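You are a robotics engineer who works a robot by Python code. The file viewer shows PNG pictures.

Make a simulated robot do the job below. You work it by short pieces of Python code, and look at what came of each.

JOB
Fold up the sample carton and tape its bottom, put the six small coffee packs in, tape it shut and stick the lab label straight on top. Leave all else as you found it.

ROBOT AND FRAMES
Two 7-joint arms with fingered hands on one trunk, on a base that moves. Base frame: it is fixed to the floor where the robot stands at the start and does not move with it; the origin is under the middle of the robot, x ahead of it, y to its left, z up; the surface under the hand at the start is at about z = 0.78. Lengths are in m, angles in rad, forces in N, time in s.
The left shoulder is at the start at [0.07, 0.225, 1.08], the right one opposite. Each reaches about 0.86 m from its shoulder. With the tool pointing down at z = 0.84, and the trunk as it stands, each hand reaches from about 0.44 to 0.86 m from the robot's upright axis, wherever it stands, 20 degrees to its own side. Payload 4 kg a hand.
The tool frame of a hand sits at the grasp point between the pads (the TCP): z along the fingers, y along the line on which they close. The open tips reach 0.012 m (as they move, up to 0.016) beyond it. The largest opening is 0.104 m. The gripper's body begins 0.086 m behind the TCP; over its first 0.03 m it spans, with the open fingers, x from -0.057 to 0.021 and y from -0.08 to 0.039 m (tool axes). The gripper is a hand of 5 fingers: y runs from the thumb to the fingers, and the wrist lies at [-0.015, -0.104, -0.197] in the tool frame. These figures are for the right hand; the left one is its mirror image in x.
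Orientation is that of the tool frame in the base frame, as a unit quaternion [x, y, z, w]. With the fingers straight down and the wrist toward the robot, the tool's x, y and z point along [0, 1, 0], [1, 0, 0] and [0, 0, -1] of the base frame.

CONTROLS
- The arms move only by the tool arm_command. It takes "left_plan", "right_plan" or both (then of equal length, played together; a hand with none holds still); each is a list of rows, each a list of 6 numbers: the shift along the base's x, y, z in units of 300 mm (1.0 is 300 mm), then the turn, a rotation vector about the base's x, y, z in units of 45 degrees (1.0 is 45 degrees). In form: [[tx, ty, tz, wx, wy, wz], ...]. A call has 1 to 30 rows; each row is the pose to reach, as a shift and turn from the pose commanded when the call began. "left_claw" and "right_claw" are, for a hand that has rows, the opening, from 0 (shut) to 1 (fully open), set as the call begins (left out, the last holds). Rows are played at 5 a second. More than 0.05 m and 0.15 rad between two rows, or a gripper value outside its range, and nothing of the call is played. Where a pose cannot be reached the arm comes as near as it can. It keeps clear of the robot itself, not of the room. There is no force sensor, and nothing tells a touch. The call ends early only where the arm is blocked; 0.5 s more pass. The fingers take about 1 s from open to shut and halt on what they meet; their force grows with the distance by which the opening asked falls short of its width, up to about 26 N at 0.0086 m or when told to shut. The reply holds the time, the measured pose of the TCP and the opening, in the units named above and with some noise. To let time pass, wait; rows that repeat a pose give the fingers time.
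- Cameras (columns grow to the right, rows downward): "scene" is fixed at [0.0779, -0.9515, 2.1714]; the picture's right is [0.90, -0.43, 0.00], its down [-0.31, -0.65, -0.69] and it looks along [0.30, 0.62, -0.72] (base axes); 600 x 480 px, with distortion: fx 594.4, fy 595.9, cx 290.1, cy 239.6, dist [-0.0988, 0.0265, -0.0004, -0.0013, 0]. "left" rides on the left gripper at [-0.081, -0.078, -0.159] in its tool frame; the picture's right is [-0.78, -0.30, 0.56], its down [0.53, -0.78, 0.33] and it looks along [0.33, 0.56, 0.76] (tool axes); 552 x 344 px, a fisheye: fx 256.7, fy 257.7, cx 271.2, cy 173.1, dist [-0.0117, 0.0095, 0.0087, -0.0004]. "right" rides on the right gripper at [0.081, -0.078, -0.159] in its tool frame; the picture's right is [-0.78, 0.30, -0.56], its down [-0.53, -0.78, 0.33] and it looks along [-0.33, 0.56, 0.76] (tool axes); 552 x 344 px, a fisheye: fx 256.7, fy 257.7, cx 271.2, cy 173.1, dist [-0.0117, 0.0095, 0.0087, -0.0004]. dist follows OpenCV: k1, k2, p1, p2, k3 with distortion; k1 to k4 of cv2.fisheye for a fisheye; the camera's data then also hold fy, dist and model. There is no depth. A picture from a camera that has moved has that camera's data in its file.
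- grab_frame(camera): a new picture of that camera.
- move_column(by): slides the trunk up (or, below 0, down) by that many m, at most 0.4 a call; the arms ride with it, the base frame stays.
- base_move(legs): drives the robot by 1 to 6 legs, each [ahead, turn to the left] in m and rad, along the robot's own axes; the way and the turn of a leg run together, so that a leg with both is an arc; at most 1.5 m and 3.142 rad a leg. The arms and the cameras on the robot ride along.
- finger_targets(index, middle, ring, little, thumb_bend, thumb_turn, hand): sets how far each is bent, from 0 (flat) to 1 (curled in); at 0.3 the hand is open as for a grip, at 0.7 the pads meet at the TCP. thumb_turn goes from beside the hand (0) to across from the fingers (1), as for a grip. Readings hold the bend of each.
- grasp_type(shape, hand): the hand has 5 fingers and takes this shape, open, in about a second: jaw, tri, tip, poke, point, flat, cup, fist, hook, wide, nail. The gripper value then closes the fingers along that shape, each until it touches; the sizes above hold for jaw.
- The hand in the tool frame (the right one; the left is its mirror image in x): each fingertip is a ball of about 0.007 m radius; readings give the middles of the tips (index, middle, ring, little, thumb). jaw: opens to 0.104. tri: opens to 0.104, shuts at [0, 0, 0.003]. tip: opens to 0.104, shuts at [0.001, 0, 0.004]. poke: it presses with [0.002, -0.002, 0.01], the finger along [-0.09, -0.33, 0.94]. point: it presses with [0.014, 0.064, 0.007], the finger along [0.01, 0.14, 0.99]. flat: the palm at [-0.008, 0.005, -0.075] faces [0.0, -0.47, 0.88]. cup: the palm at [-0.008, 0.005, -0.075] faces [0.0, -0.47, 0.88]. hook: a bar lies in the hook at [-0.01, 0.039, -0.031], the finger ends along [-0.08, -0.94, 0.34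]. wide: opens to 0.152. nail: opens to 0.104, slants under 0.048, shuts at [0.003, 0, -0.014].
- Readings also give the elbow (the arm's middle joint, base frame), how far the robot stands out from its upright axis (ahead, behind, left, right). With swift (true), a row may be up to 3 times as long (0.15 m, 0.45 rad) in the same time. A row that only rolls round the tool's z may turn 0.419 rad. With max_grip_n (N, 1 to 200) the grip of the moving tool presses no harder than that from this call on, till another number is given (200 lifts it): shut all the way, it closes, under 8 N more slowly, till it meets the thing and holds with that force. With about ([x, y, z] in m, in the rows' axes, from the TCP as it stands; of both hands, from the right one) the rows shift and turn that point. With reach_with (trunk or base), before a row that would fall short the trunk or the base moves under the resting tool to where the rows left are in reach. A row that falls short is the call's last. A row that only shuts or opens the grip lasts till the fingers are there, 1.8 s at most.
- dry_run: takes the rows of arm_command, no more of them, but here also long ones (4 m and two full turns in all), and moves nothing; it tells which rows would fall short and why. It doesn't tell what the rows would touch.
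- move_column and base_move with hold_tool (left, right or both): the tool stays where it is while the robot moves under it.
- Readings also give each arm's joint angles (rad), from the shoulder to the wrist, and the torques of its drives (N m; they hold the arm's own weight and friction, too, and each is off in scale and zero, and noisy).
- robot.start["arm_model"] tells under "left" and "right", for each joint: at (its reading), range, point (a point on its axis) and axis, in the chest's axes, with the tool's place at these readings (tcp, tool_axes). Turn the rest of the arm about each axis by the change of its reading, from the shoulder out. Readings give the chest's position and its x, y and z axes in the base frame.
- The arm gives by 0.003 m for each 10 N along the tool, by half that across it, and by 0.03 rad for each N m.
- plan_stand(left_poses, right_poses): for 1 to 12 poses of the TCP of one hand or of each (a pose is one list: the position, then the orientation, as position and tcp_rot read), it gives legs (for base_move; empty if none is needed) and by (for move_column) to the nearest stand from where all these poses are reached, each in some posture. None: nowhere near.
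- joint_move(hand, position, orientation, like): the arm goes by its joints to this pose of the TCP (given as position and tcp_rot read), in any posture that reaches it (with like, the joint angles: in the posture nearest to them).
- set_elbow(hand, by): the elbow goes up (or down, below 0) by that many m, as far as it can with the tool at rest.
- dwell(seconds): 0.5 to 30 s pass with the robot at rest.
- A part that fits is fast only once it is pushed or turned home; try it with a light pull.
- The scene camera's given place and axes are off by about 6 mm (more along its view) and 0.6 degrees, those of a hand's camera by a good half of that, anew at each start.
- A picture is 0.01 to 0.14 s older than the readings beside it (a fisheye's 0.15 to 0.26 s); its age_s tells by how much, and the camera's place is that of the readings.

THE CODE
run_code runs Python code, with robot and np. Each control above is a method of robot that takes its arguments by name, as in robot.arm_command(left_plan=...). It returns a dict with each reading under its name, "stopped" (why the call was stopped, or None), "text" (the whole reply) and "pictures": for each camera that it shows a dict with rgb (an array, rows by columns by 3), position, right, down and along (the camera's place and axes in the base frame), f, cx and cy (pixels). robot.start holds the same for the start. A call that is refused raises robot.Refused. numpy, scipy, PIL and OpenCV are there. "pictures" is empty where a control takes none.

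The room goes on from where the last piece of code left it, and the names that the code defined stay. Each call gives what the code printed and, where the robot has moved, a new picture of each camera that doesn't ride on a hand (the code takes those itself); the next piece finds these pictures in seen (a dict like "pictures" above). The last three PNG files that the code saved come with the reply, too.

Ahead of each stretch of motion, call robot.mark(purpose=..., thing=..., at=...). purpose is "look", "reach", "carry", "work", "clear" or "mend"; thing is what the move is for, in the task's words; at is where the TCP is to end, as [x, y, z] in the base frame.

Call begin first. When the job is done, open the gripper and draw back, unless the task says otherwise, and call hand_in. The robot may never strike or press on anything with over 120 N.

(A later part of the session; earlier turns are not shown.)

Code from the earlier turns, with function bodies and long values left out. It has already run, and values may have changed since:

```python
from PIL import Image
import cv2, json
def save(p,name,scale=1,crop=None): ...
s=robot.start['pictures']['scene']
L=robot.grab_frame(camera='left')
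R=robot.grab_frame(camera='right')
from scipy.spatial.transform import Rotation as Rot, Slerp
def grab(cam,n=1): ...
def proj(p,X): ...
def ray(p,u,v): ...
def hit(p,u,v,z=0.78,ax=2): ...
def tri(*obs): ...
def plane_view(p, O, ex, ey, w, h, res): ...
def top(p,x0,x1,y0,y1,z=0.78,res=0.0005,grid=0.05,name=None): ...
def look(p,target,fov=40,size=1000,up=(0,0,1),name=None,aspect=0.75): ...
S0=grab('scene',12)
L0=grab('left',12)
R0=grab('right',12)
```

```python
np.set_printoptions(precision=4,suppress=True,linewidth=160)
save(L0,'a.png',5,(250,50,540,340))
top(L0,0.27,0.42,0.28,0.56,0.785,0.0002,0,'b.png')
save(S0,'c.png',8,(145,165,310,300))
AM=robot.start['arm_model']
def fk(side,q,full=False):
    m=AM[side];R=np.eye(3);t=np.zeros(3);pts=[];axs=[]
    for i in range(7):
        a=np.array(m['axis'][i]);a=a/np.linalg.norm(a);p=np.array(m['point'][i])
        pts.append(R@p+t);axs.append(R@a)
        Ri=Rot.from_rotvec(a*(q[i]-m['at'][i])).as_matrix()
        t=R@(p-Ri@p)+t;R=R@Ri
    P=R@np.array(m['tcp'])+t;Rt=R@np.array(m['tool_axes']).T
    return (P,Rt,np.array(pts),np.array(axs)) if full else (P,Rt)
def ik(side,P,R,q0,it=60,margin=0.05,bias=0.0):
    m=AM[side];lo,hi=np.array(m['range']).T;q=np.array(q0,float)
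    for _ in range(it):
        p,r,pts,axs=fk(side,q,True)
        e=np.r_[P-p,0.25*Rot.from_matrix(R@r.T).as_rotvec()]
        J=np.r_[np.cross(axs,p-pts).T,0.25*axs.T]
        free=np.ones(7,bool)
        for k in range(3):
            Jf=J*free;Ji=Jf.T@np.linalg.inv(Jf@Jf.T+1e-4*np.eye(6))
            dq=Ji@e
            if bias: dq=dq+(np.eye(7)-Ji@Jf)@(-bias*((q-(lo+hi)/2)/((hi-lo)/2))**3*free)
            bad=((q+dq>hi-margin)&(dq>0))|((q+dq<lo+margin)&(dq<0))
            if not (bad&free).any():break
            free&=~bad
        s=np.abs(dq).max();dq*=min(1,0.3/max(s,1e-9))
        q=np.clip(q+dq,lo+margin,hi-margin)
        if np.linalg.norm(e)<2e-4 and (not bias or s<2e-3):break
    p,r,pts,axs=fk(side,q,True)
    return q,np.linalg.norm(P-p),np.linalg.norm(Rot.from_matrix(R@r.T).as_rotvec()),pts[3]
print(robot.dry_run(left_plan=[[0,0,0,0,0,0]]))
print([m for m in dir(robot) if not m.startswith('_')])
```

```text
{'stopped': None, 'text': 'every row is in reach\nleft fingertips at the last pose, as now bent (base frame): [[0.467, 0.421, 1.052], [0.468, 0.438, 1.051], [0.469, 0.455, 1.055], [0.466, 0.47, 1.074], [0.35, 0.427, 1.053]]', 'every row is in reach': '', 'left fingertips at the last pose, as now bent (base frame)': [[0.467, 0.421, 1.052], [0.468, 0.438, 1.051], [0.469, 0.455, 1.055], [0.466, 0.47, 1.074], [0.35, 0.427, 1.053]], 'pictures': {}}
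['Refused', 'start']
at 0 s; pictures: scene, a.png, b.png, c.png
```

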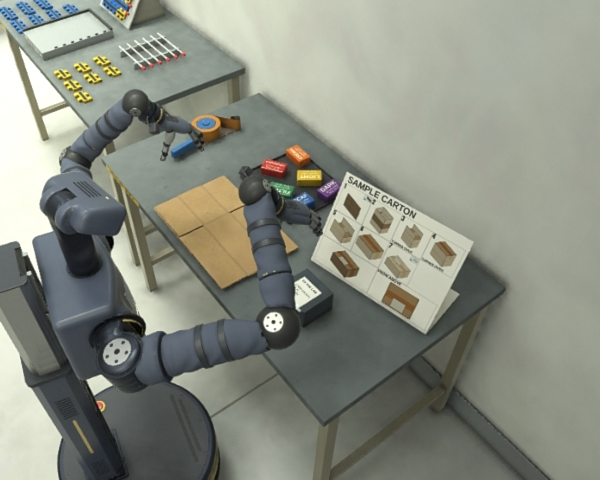

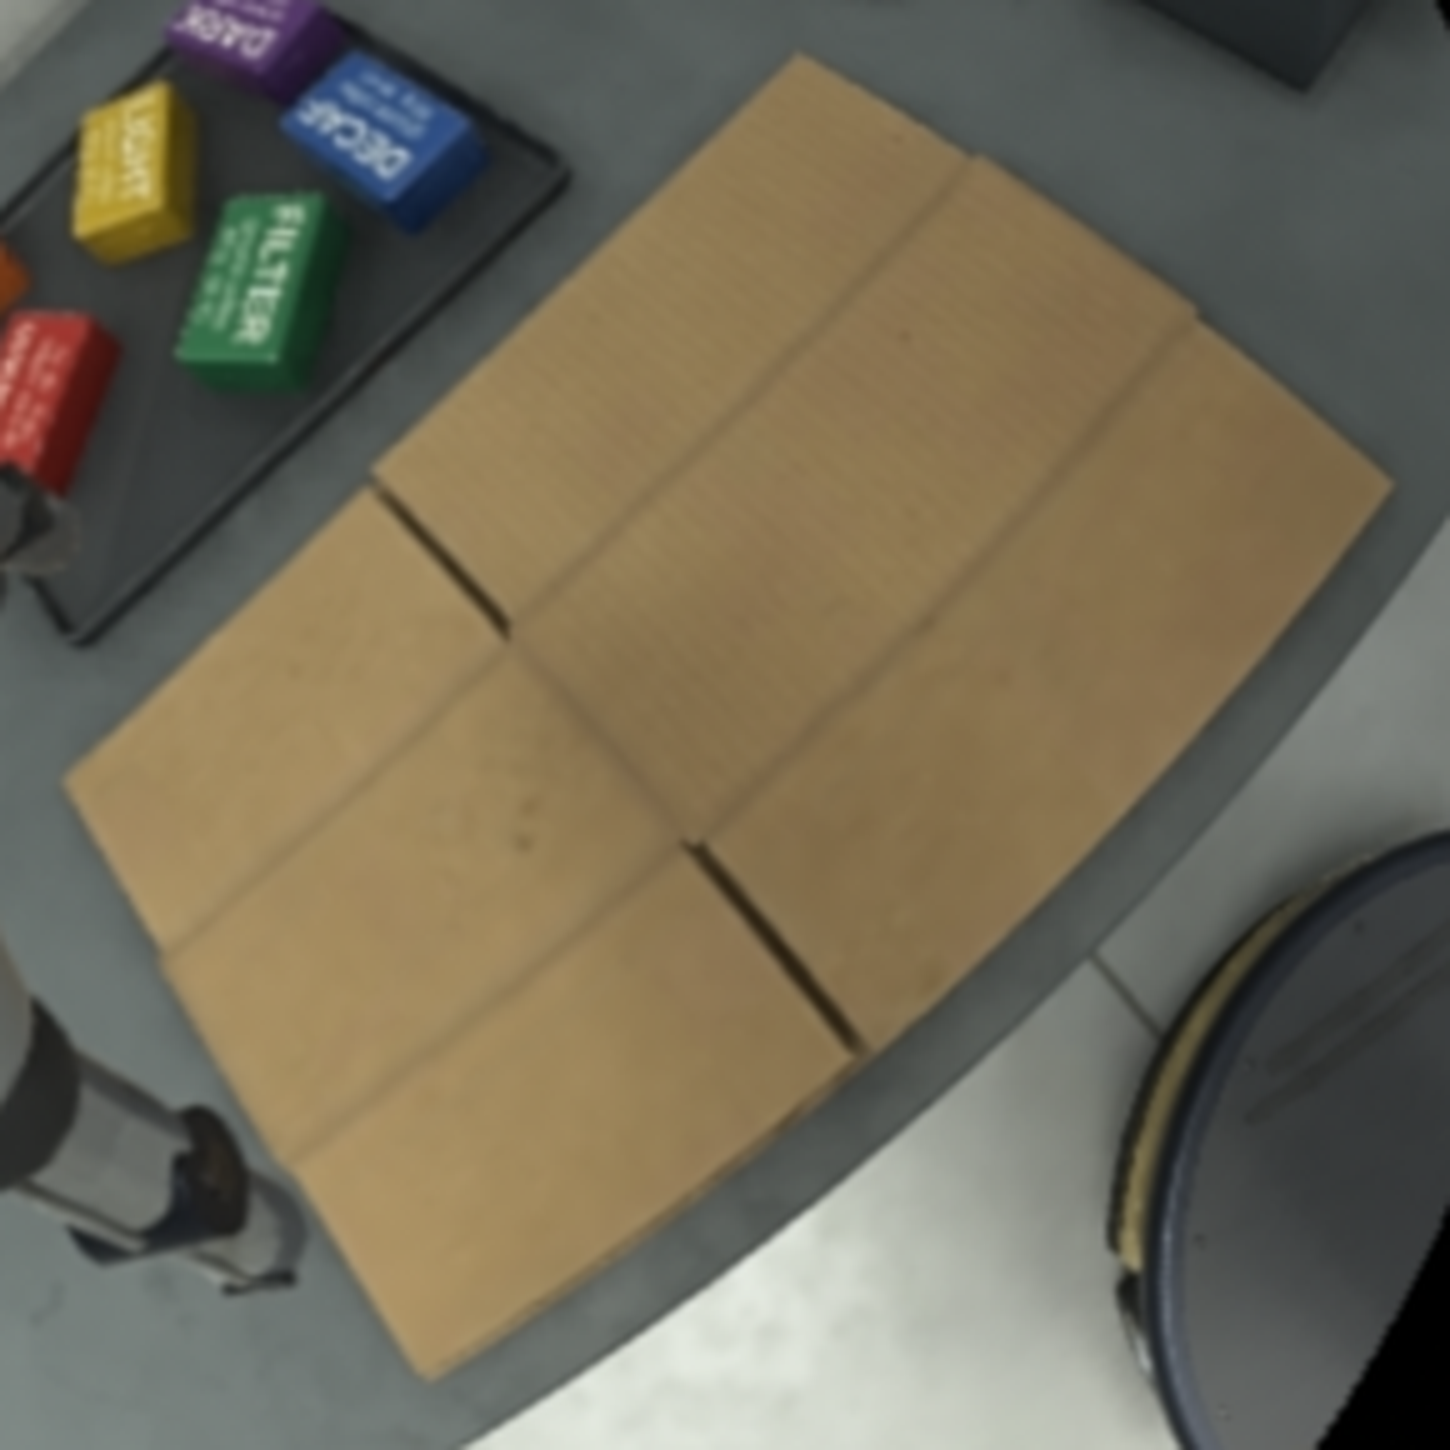

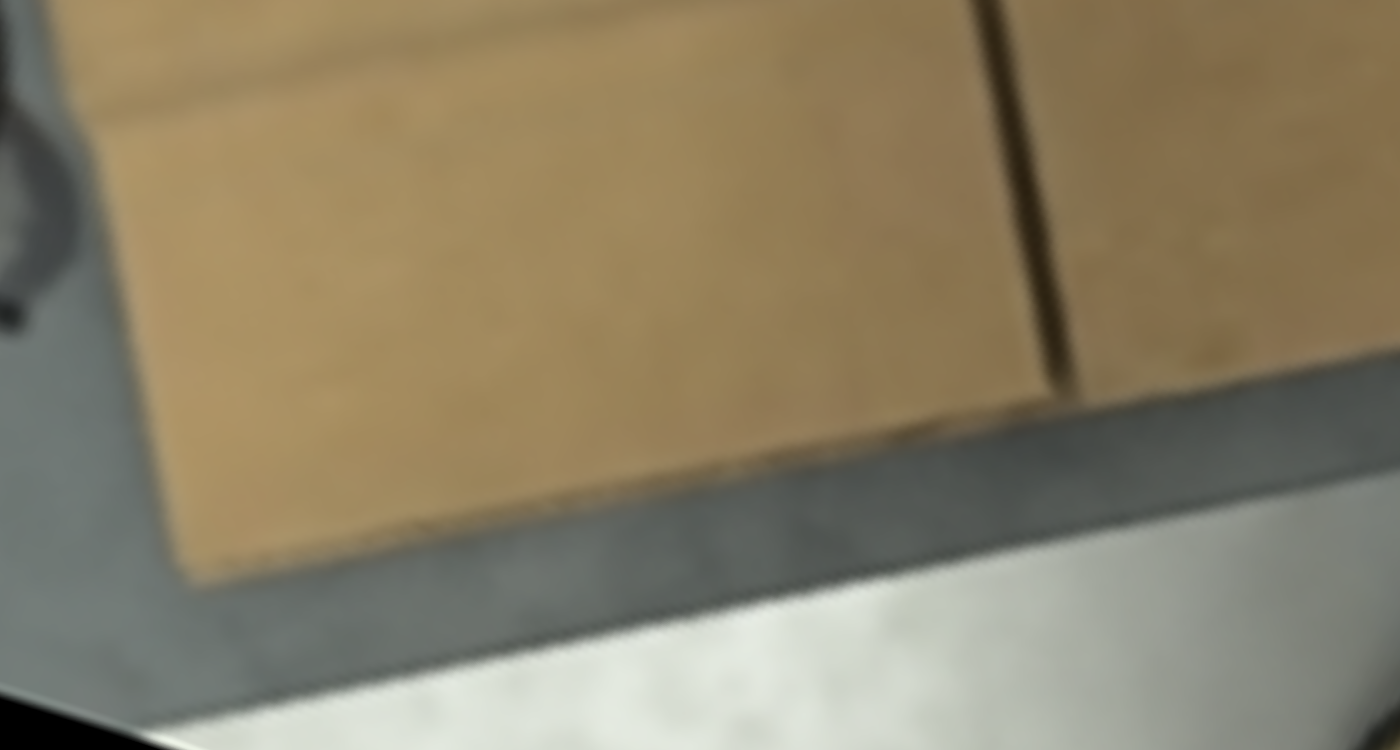

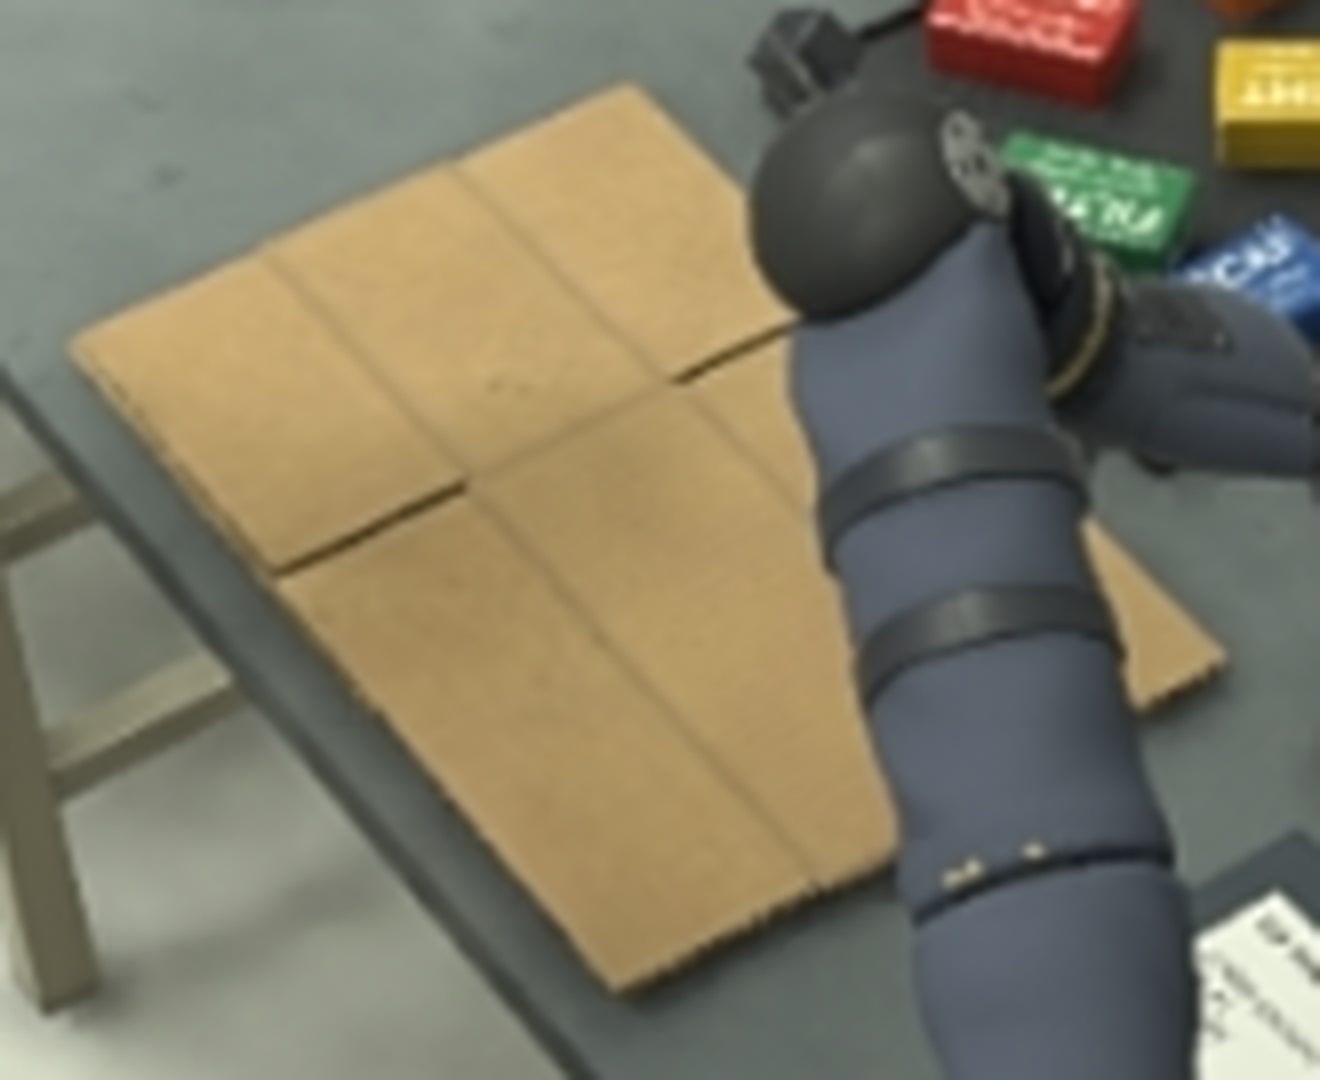

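```python
def La(x,y): return (250+(x+0.5)/5-0.5,50+(y+0.5)/5-0.5)
def Rc(x,y): # from c.png top view earlier (z .785)
    return tuple(proj(R0,[0.85-y*0.0006,0.45-x*0.0006,0.785])[0])
def Lb(x,y): return tuple(proj(L0,[0.85-y*0.0006,0.65-x*0.0006,0.785])[0])
for nm,a,b in [('farR',La(800,53),Rc(490,292)),('nearR',La(1395,484),Rc(584,769)),('C far',La(981,155),Rc(528,444)),('C near',La(1201,314),Rc(560,617)),('speck',La(905,337),Rc(397,518)),('card',Lb(931,276),Rc(589,274)),('slotfar',La(371,469),Rc(65,378))]:
    print(nm,tri((L0,*a),(R0,*b)))
e=[hit(L0,*Lb(200,960)),hit(L0,*Lb(1030,789)),hit(R0,*Rc(400,843)),hit(R0,*Rc(1060,706))]
print(np.array(e))
for a,b in [(0,1),(2,3)]:
    d=e[a]-e[b];print(np.degrees(np.arctan2(-d[0],d[1])))
TH=np.radians(11.3);RT=Rot.from_euler('z',TH).as_matrix()
def B(p): return np.array(p,float)@RT.T      # table -> base
def T(p): return np.array(p,float)@RT        # base -> table
print(T(np.array(e)))
for nm,a,z in [('A far',La(160,962),0.786),('A near',La(287,1165),0.786),('farL',La(63,781),0.786),('nearL',La(428,1378),0.786),('B far',La(511,640),0.795),('B near',La(700,843),0.795),('C far',La(981,155),0.795),('C near',La(1201,314),0.795),('farR',La(800,53),0.795),('nearR',La(1395,484),0.795)]:
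    print(nm,T(hit(L0,*a,z)))
```

```text
farR (array([0.6648, 0.1507, 0.8036]), [0.0017, 0.0017])
nearR (array([0.3892, 0.0965, 0.8027]), [0.003, 0.003])
C far (array([0.5777, 0.1291, 0.802 ]), [0.002, 0.002])
C near (array([0.4769, 0.1103, 0.8017]), [0.003, 0.003])
speck (array([0.5352, 0.2049, 0.8015]), [0.0018, 0.0018])
card (array([0.6812, 0.0953, 0.791 ]), [0.0015, 0.0015])
slotfar (array([0.618 , 0.3992, 0.799 ]), [0.0007, 0.0007])
[[ 0.2734  0.5322  0.78  ]
 [ 0.3772  0.0283  0.78  ]
 [ 0.3428  0.2118  0.78  ]
 [ 0.4259 -0.1886  0.78  ]]
11.63912183523359
11.726330643931501
[[ 0.3724  0.4683  0.78  ]
 [ 0.3754 -0.0461  0.78  ]
 [ 0.3776  0.1405  0.78  ]
 [ 0.3806 -0.2684  0.78  ]]
A far [0.5903 0.4564 0.786 ]
A near [0.4943 0.4544 0.786 ]
farL [0.6845 0.4532 0.786 ]
nearL [0.4006 0.4514 0.786 ]
B far [0.5902 0.2749 0.795 ]
B near [0.489  0.2714 0.795 ]
C far [0.5931 0.0088 0.795 ]
C near [0.4879 0.0099 0.795 ]
farR [0.6856 0.0122 0.795 ]
nearR [0.3979 0.0126 0.795 ]
at 0 s; pictures: none, as the robot has not moved
```

```python
TH=np.radians(11.5);RT=Rot.from_euler('z',TH).as_matrix()
robot.mark(purpose='reach',thing='sample carton',at=B([0.54,0.46,0.8]).tolist())
r=robot.base_move(legs=[[0,TH+np.pi/2],[0.33,0],[0,-np.pi/2]])
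print(r['text'])
S1=grab('scene',8);L1=grab('left',10);R1=grab('right',10)
save(L1['rgb'] if 0 else L1,'l.png',2.5);save(R1,'r.png',2.5);save(S1,'s.png',4,(100,50,450,320))
```

```text
time: 10.5
left_position: [0.3153, 0.7951, 1.0548]
left_tcp_rot: [0.667, 0.745, 0.0, 0.0]
left_grip_width: 0.1039
left_shape: jaw
left_bend: [0.3, 0.3, 0.3, 0.3, 0.3, 0.97]
left_fingertips: [[-0.0059, 0.0586, 0.0027], [0.0109, 0.0589, 0.0045], [0.0278, 0.0596, 0.0003], [0.0432, 0.0573, -0.0187], [0.0, -0.0593, 0.002]]
left_joint angles: [0.407, 1.379, 0.356, 2.066, 1.459, -1.758, 0.428]
left_joint torques: [6.31, 12.73, 5.33, -0.09, -0.37, 1.0, 0.09]
left_elbow: [0.0024, 0.8852, 1.0387]
right_position: [0.5086, 0.3552, 1.0769]
right_tcp_rot: [0.666, 0.746, 0.0, 0.0]
right_grip_width: 0.1038
right_shape: jaw
right_bend: [0.3, 0.3, 0.3, 0.3, 0.3, 0.97]
right_fingertips: [[0.0059, 0.0582, 0.003], [-0.0109, 0.0598, 0.0038], [-0.0285, 0.059, -0.0001], [-0.0427, 0.0563, -0.0188], [-0.0006, -0.0591, 0.0018]]
right_joint angles: [1.817, 0.374, -1.278, 1.669, -1.93, 1.738, -1.932]
right_joint torques: [17.75, -0.63, 7.07, -2.49, -0.61, -0.29, 0.13]
right_elbow: [0.3629, 0.0413, 1.1618]
trunk travel left (down, up): [-0.575, 0.365]
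robot x, y, heading: [-0.0467, 0.3226, 0.11]
stands out: [0.628, 0.27, 0.621, 0.397]
chest position: [-0.0443, 0.3262, 1.0797]
chest axes: [[0.9938, 0.111, -0.0001], [-0.111, 0.9938, 0.0], [0.0001, 0.0, 1.0]]
at 11 s; pictures: scene, l.png, r.png, s.png
```

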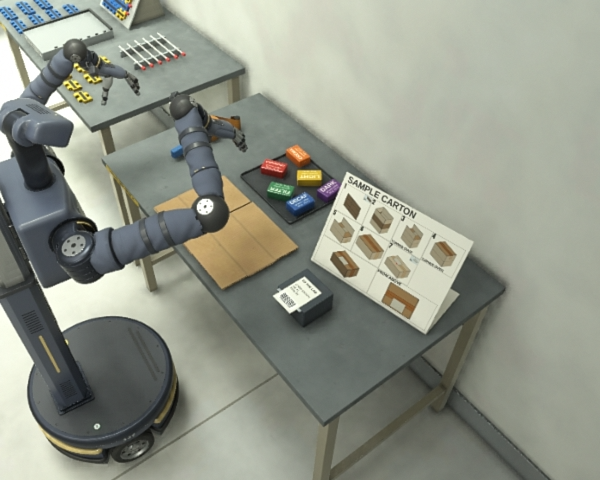

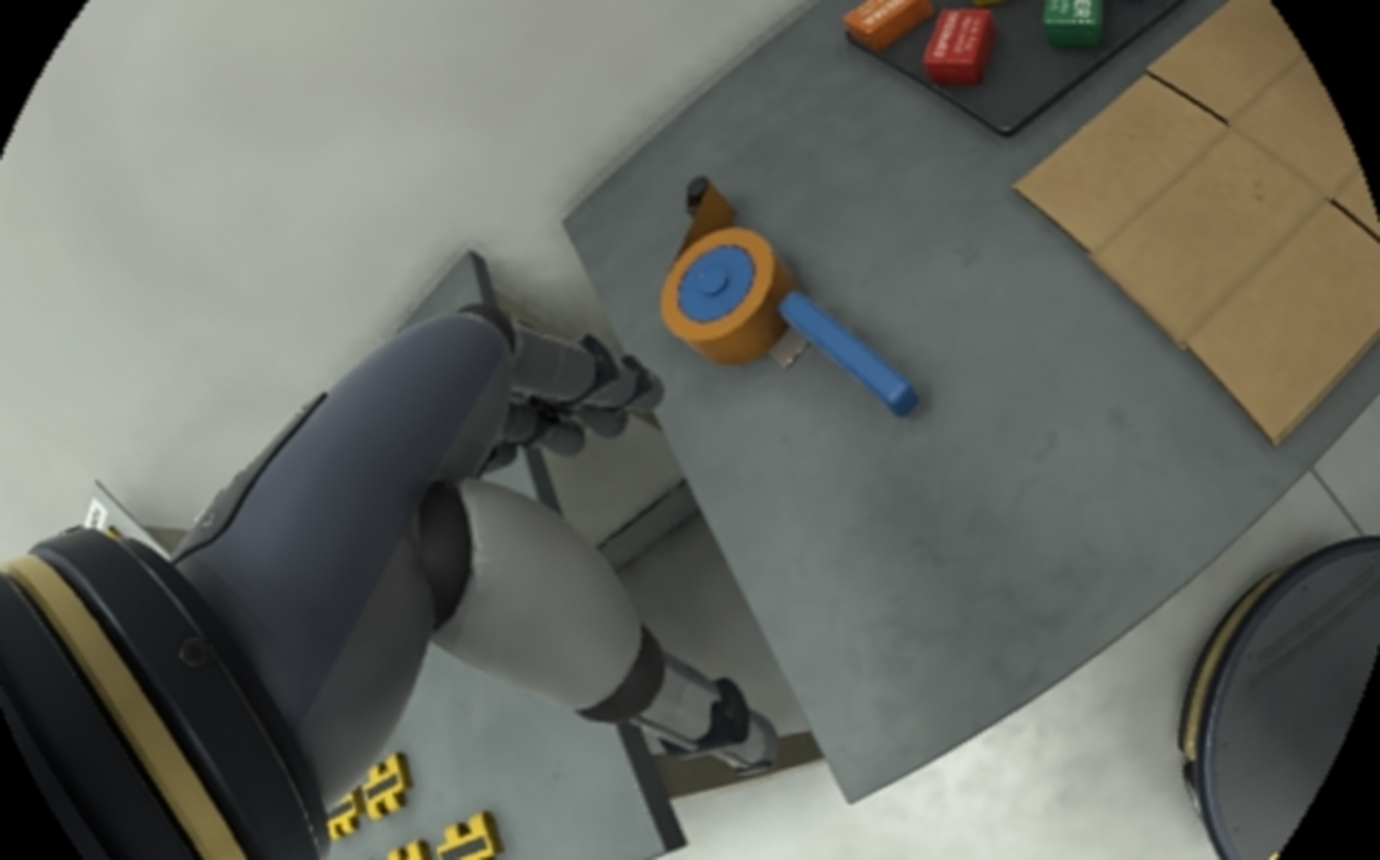

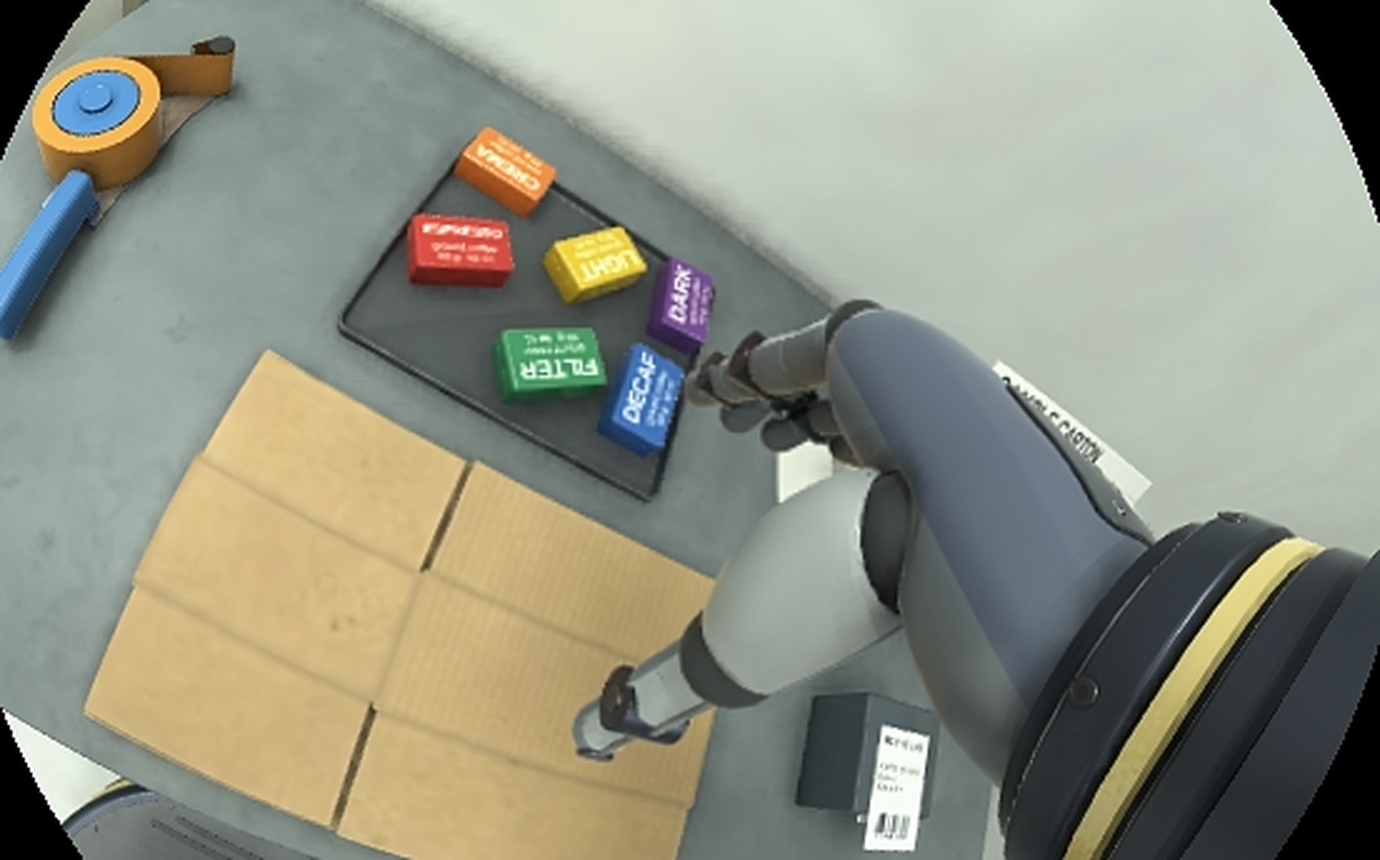

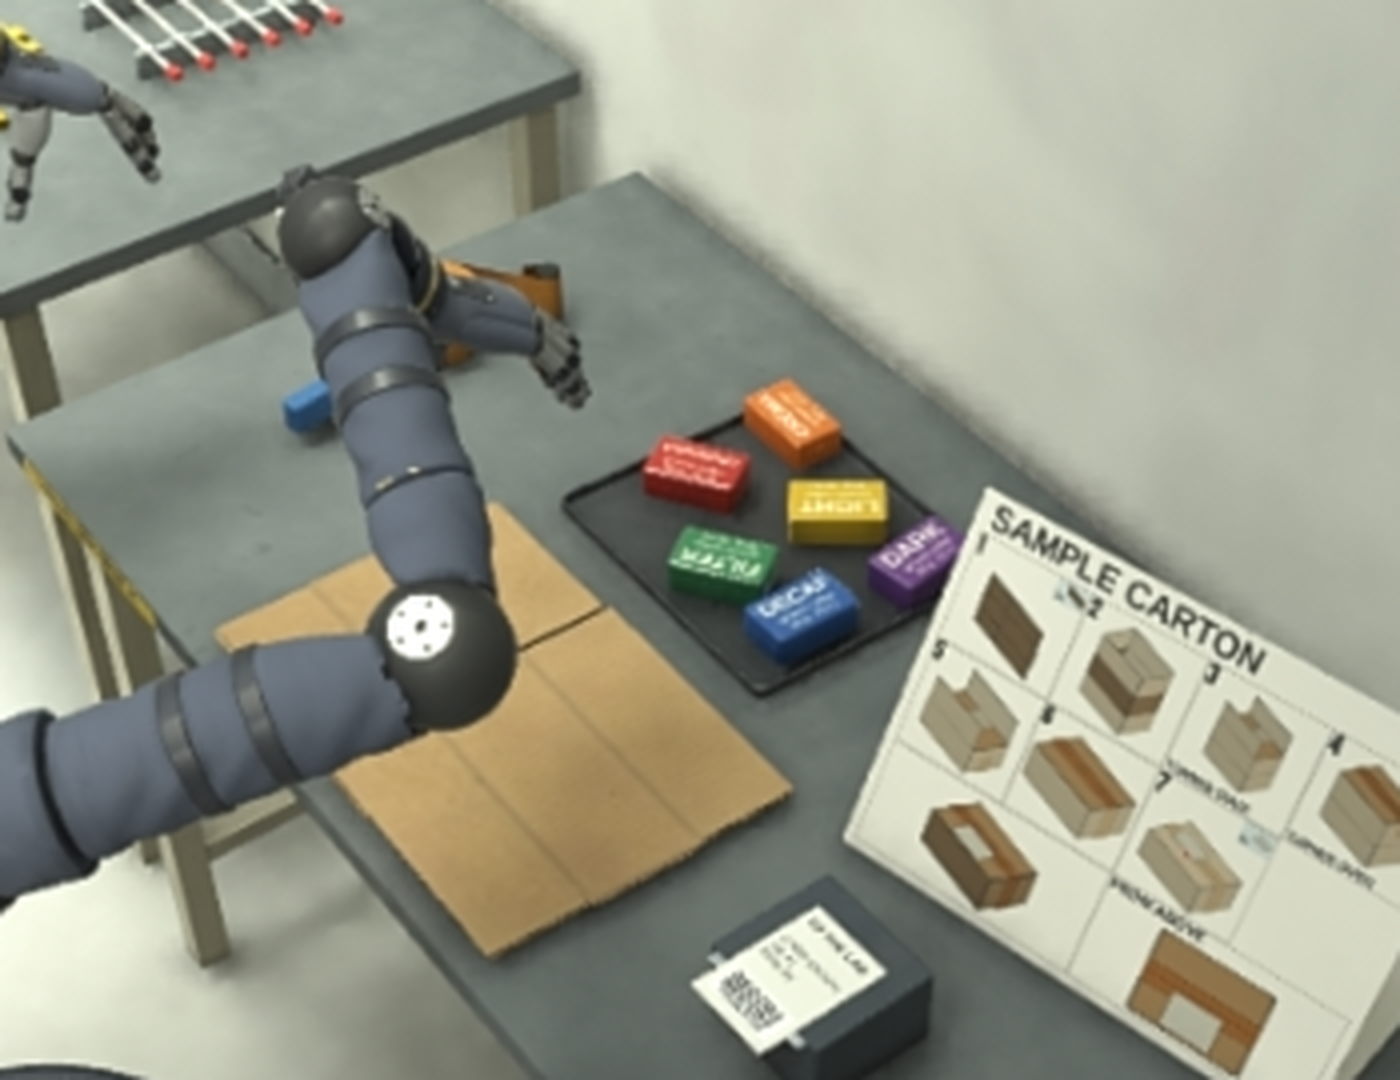

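```python
def tcam(p):
    q=dict(p)
    for k in ['position','right','down','along']: q[k]=T(p[k])
    return q
save(L1,'a.png',10,(255,60,385,175))
save(R1,'b.png',9,(0,0,120,145))
a=top(tcam(L1),0.55,0.95,0.6,0.9,0.83,0.0004,0.05);b=top(tcam(R1),0.55,0.95,0.6,0.9,0.83,0.0004,0.05)
Image.fromarray(np.hstack([a,b])).save('c.png')
```

```text
at 11 s; pictures: a.png, b.png, c.png
```

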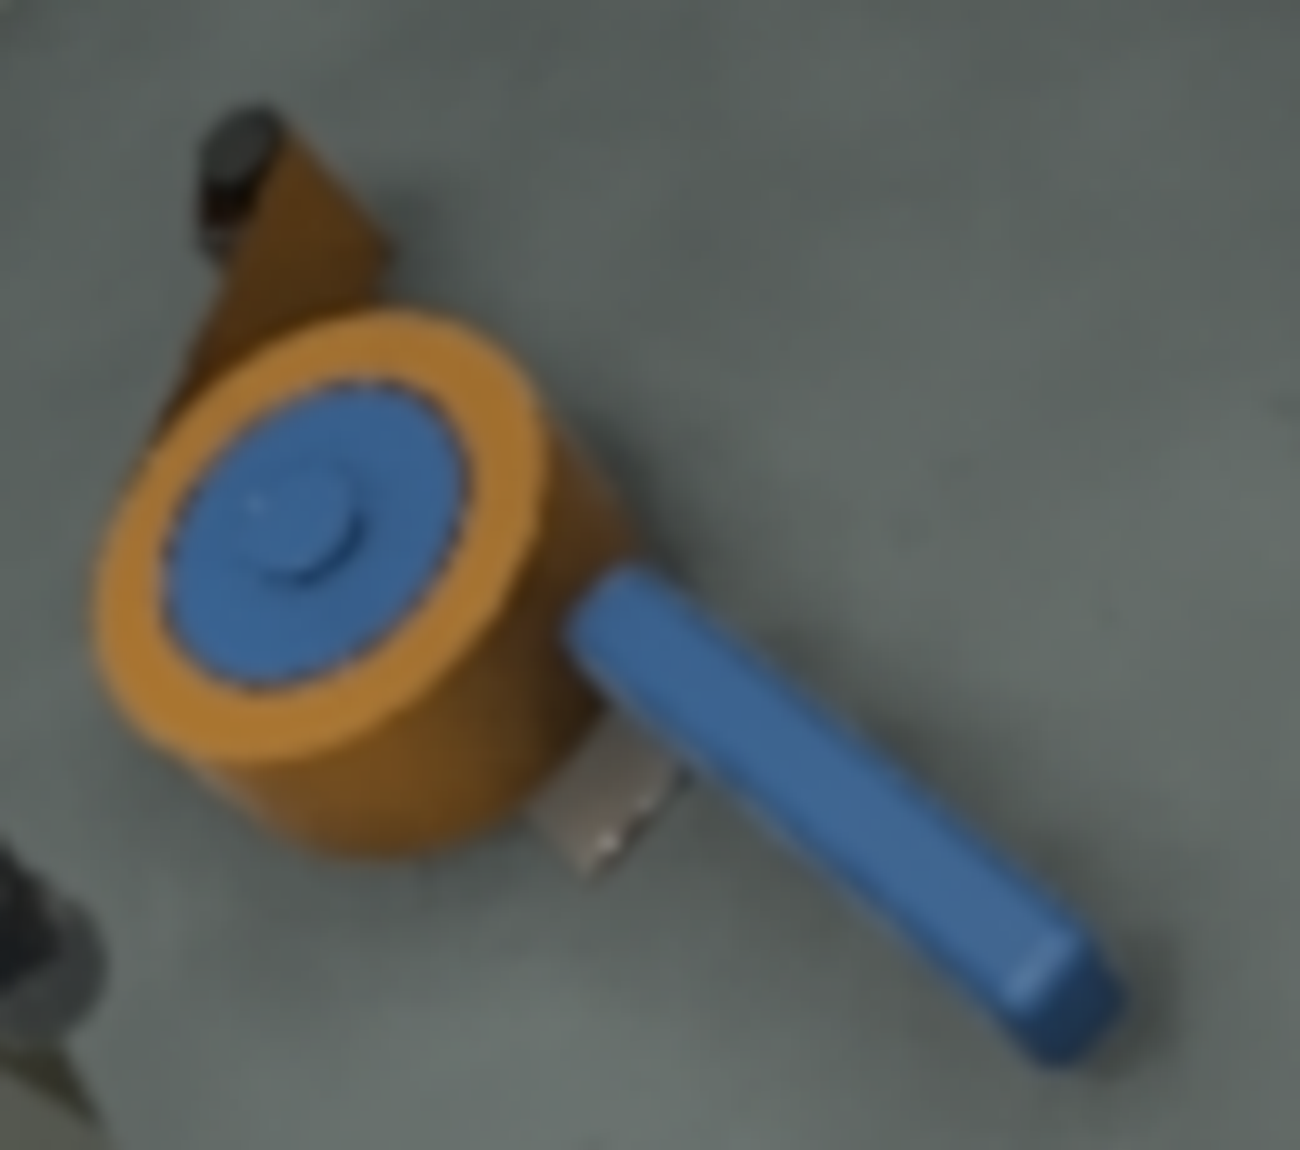

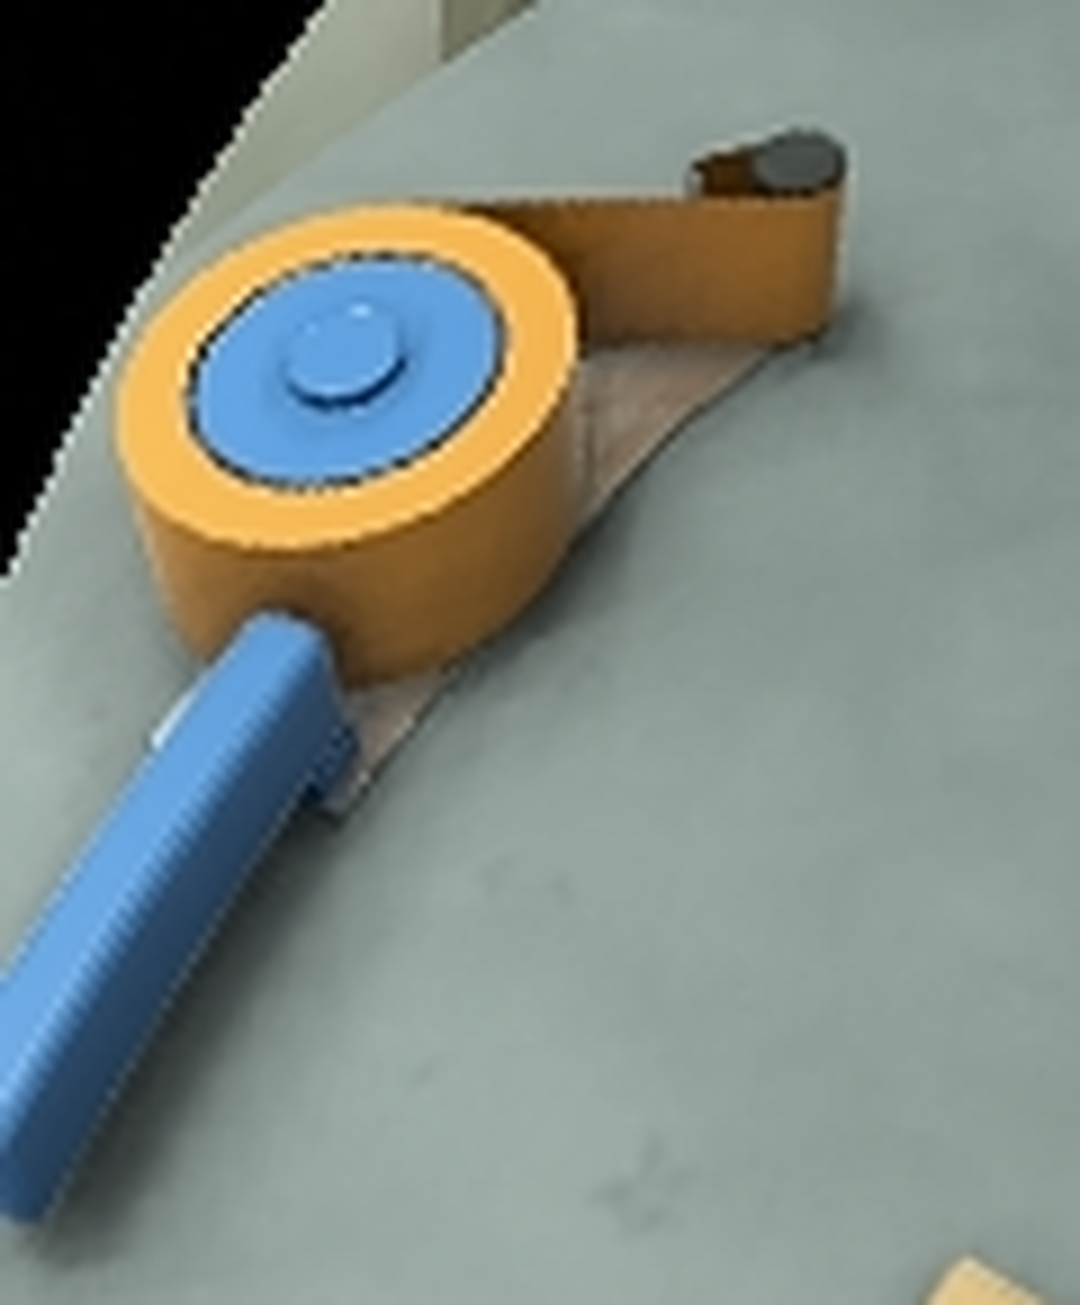

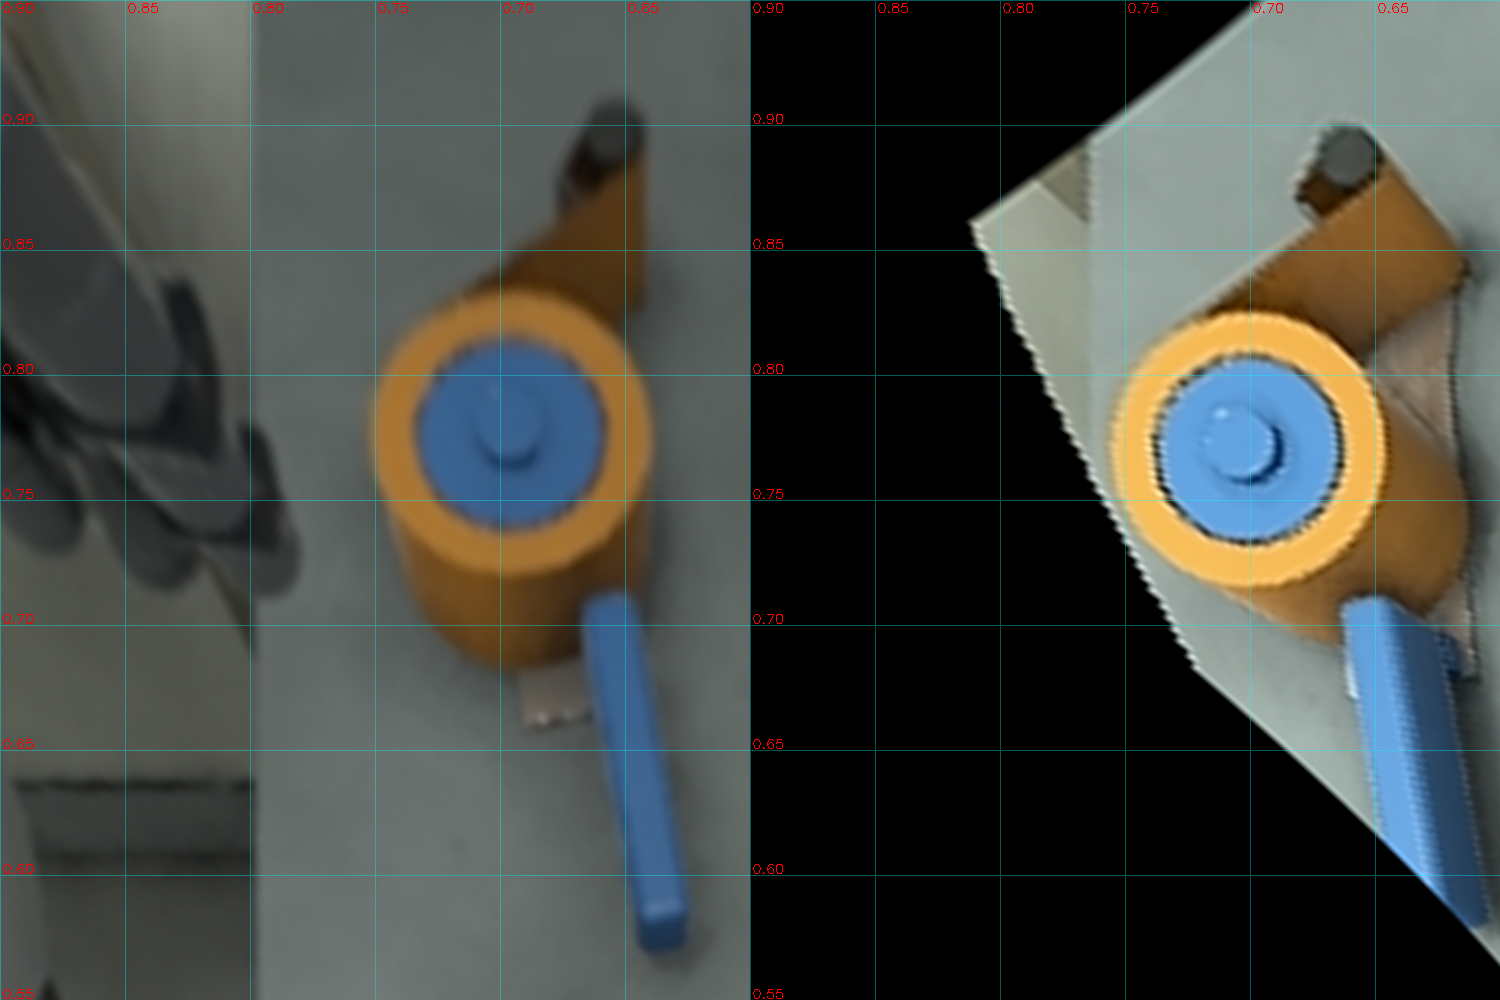

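```python
ims=[top(tcam(p),0.35,1.0,-0.3,0.8,0.79,0.0015,0.1) for p in (L0,R0,L1,R1,S0,S1)]
Image.fromarray(np.vstack([np.hstack(ims[0:2]),np.hstack(ims[2:4]),np.hstack(ims[4:6])])).save('a.png')
```

```text
at 11 s; pictures: a.png
```

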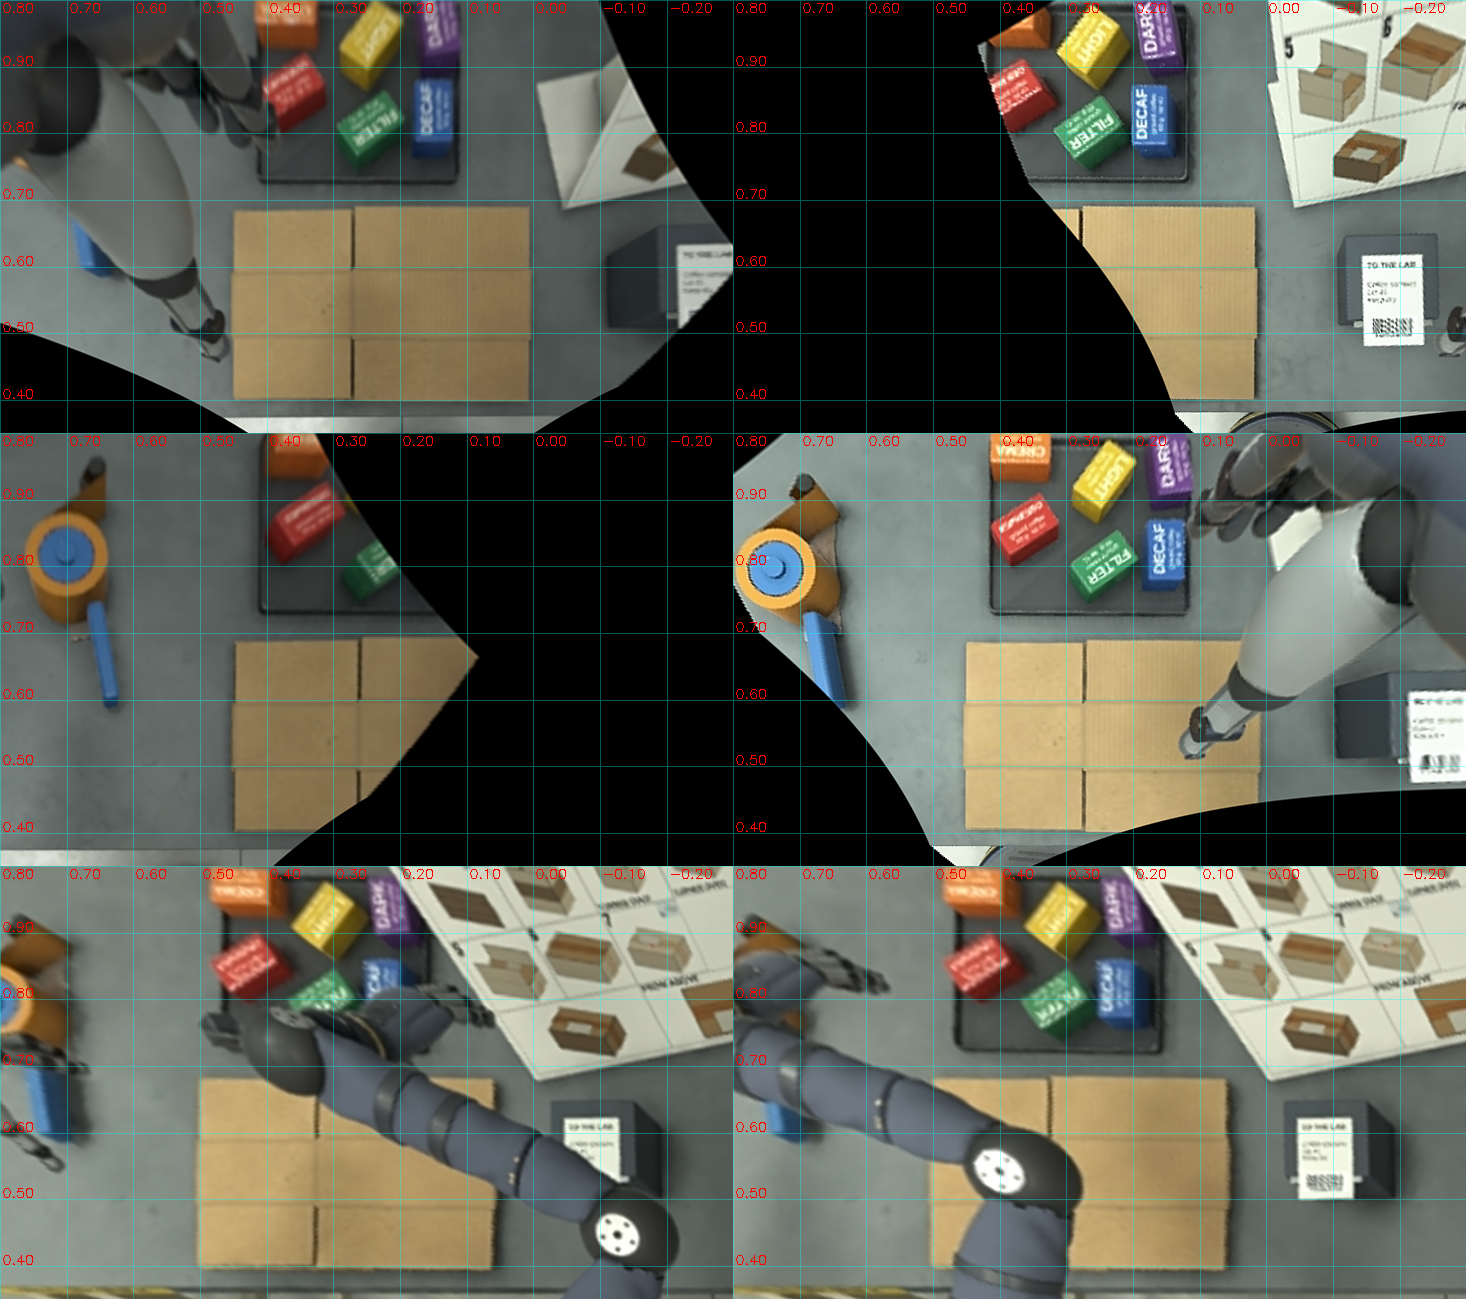

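```python
from scipy.optimize import least_squares
def corr(p,c):
    # c: 3 rot (camera axes), 3 shift (camera axes)
    M=np.array([p['right'],p['down'],p['along']]).T
    U,_,Vt=np.linalg.svd(M);M=U@Vt
    M2=M@Rot.from_rotvec(c[:3]).as_matrix();q=dict(p)
    q['right'],q['down'],q['along']=M2.T;q['position']=p['position']+M@c[3:6]
    return q
views={'L0':(tcam(L0),'left'),'R0':(tcam(R0),'right'),'L1':(tcam(L1),'left'),'R1':(tcam(R1),'right'),'S0':(tcam(S0),'scene'),'S1':(tcam(S1),'scene')}
CAL={'left':np.zeros(6),'right':np.zeros(6),'scene':np.zeros(6)}
# first guess for scene
g=[([0.685,0.012,0.795],(100+792/4,50+791/4)),([0.398,0.012,0.795],(100+492/4,50+951/4)),([0.685,0.453,0.787],(100+497/4,50+503/4)),([0.40,0.452,0.787],(100+216/4,50+634/4))]
f=lambda c:np.r_[np.concatenate([proj(corr(views['S1'][0],c),X)[0]-np.array(uv)+0.4 for X,uv in g]),c[:3]/0.02,c[3:]/0.01]
CAL['scene']=least_squares(f,np.zeros(6)).x;print(CAL['scene'])
pts={'farL':([0.685,0.452,0.787],'L0 L1 R1 S0 S1',.02),'nearL':([0.402,0.451,0.787],'L0 L1 R1 S0',.02),'farR':([0.686,0.013,0.795],'L0 R0 S0 S1',.02),'nearR':([0.399,0.013,0.795],'L0 R0 S0 S1',.018),
'slotF':([0.684,0.273,0.795],'L0 R0 L1 R1 S1',.02),'slotN':([0.401,0.272,0.795],'L0 L1 R1 S0',.016),'Bn':([0.49,0.272,0.795],'L0 L1 R1 S0',.016),'Bf':([0.595,0.272,0.795],'L0 L1 R1 S0',.016),
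'trayL':([0.727,0.415,0.788],'L0 L1 R1 S1',.018),'trayR':([0.727,0.116,0.788],'L0 R0 R1 S1',.018),
'filter':([0.785,0.26,0.817],'L0 R0 R1 S1',.02),'decaf':([0.79,0.17,0.817],'L0 R0 R1 S1',.02),'light':([0.89,0.258,0.817],'L0 R0 R1 S1',.02),'dark':([0.91,0.165,0.817],'L0 R0 R1',.02),'esp':([0.83,0.36,0.817],'L1 R1 S1',.02),
'hub':([0.77,0.697,0.837],'L1 R1 S0',.045),'label':([0.56,-0.165,0.85],'R0 R1 S1',.04)}
def patch(p,X,h,res=0.0005):
    im=plane_view(p,[X[0]+h,X[1]+h,X[2]],[0,-1,0],[-1,0,0],2*h,2*h,res)
    return im
def match(pts):
    obs=[];rows=[]
    for nm,(X,vs,h) in pts.items():
        vs=vs.split();ref=None;row=[]
        for v in vs:
            p=corr(views[v][0],CAL[views[v][1]])
            if ref is None:
                ref=patch(p,X,h);Y=np.array(X,float)
            else:
                s=0.014;im=patch(p,X,h+s)
                G=lambda a:cv2.GaussianBlur(a,(0,0),2).astype(np.float32)
                m=cv2.matchTemplate(G(im),G(ref),cv2.TM_CCOEFF_NORMED);j,i=np.unravel_index(m.argmax(),m.shape)
                Y=np.array([X[0]+s-j*0.0005,X[1]+s-i*0.0005,X[2]])
            obs.append((nm,v,proj(p,Y)[0]));row.append(cv2.resize(patch(p,Y,h),(80,80)))
        rows.append(np.hstack(row+[np.zeros((80,80,3),np.uint8)]*(5-len(row))))
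    while len(rows)%2: rows.append(rows[0]*0)
    n=len(rows)//2
    Image.fromarray(np.hstack([np.vstack(rows[:n]),np.vstack(rows[n:])])).save('a.png')
    return obs
def BA(obs,pts):
    names=list(pts)
    def f(x):
        c={'left':x[:6],'right':x[6:12],'scene':x[12:18]};X=x[18:].reshape(-1,3)
        cv={v:corr(p,c[k]) for v,(p,k) in views.items()}
        r=[(proj(cv[v],X[names.index(n)])[0]-uv)/0.3 for n,v,uv in obs]
        pr=np.r_[x[:3]/0.005,x[3:6]/0.003,x[6:9]/0.005,x[9:12]/0.003,x[12:15]/0.012,x[15:18]/np.array([0.006,0.006,0.012])]
        return np.r_[np.concatenate(r),pr]
    x0=np.r_[CAL['left'],CAL['right'],CAL['scene'],np.concatenate([pts[n][0] for n in names])]
    s=least_squares(f,x0,loss='soft_l1',x_scale=0.01);x=s.x
    CAL.update(left=x[:6],right=x[6:12],scene=x[12:18])
    for i,n in enumerate(names): pts[n]=(x[18+3*i:21+3*i],)+tuple(pts[n][1:])
    return s
for k in range(3):
    obs=match(pts);s=BA(obs,pts)
print(CAL)
for n in pts: print(n,pts[n][0],[ (o[1],round(float(np.linalg.norm(s.fun[2*i:2*i+2])*0.3),2)) for i,o in enumerate(obs) if o[0]==n])
cov=np.linalg.inv(s.jac.T@s.jac);print(np.sqrt(np.diag(cov))[:24])
```

```text
[-0.0074  0.0122 -0.0123  0.0062  0.0091 -0.0176]
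{'left': array([ 0.0021,  0.0006,  0.0045, -0.0006,  0.0012,  0.0035]), 'right': array([-0.0019,  0.0012, -0.0011,  0.0014,  0.0009, -0.0024]), 'scene': array([-0.0099,  0.014 , -0.0115,  0.0033,  0.0014, -0.0073])}
farL [0.6834 0.4499 0.7908] [('L0', 0.05), ('L1', 0.23), ('R1', 0.22), ('S0', 0.24), ('S1', 2.38)]
nearL [0.405  0.45   0.7901] [('L0', 0.21), ('L1', 0.14), ('R1', 0.21), ('S0', 0.23)]
farR [0.6862 0.0207 0.799 ] [('L0', 0.77), ('R0', 0.23), ('S0', 0.11), ('S1', 0.11)]
nearR [0.4017 0.0211 0.7978] [('L0', 0.42), ('R0', 0.26), ('S0', 0.18), ('S1', 0.1)]
slotF [0.6831 0.2751 0.798 ] [('L0', 0.21), ('R0', 0.26), ('L1', 0.09), ('R1', 0.17), ('S1', 0.07)]
slotN [0.4031 0.2745 0.7975] [('L0', 0.25), ('L1', 9.94), ('R1', 0.27), ('S0', 0.25)]
Bn [0.4907 0.2736 0.7966] [('L0', 0.06), ('L1', 0.26), ('R1', 0.12), ('S0', 0.29)]
Bf [0.5941 0.2742 0.7975] [('L0', 0.1), ('L1', 0.29), ('R1', 0.25), ('S0', 0.01)]
trayL [0.7292 0.416  0.7863] [('L0', 0.08), ('L1', 0.5), ('R1', 0.98), ('S1', 1.59)]
trayR [0.7286 0.1128 0.7852] [('L0', 0.65), ('R0', 0.87), ('R1', 0.27), ('S1', 0.56)]
filter [0.7812 0.2621 0.8213] [('L0', 0.21), ('R0', 0.19), ('R1', 0.07), ('S1', 0.15)]
decaf [0.787  0.1736 0.821 ] [('L0', 0.34), ('R0', 0.23), ('R1', 0.09), ('S1', 0.15)]
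light [0.886  0.2596 0.8191] [('L0', 0.21), ('R0', 0.11), ('R1', 0.18), ('S1', 0.07)]
dark [0.9064 0.1687 0.8202] [('L0', 0.39), ('R0', 0.16), ('R1', 0.15)]
esp [0.8199 0.367  0.8184] [('L1', 0.56), ('R1', 0.31), ('S1', 0.42)]
hub [0.761  0.694  0.8379] [('L1', 0.78), ('R1', 0.68), ('S0', 0.19)]
label [ 0.5542 -0.1633  0.8622] [('R0', 0.25), ('R1', 0.19), ('S1', 0.21)]
[0.0031 0.0029 0.0015 0.0023 0.0024 0.0032 0.0033 0.0025 0.0017 0.0026 0.0024 0.0031 0.0029 0.003  0.0027 0.005  0.0049 0.0048 0.0034 0.0026 0.0033 0.0031
 0.0024 0.0032]
at 11 s; pictures: a.png
```

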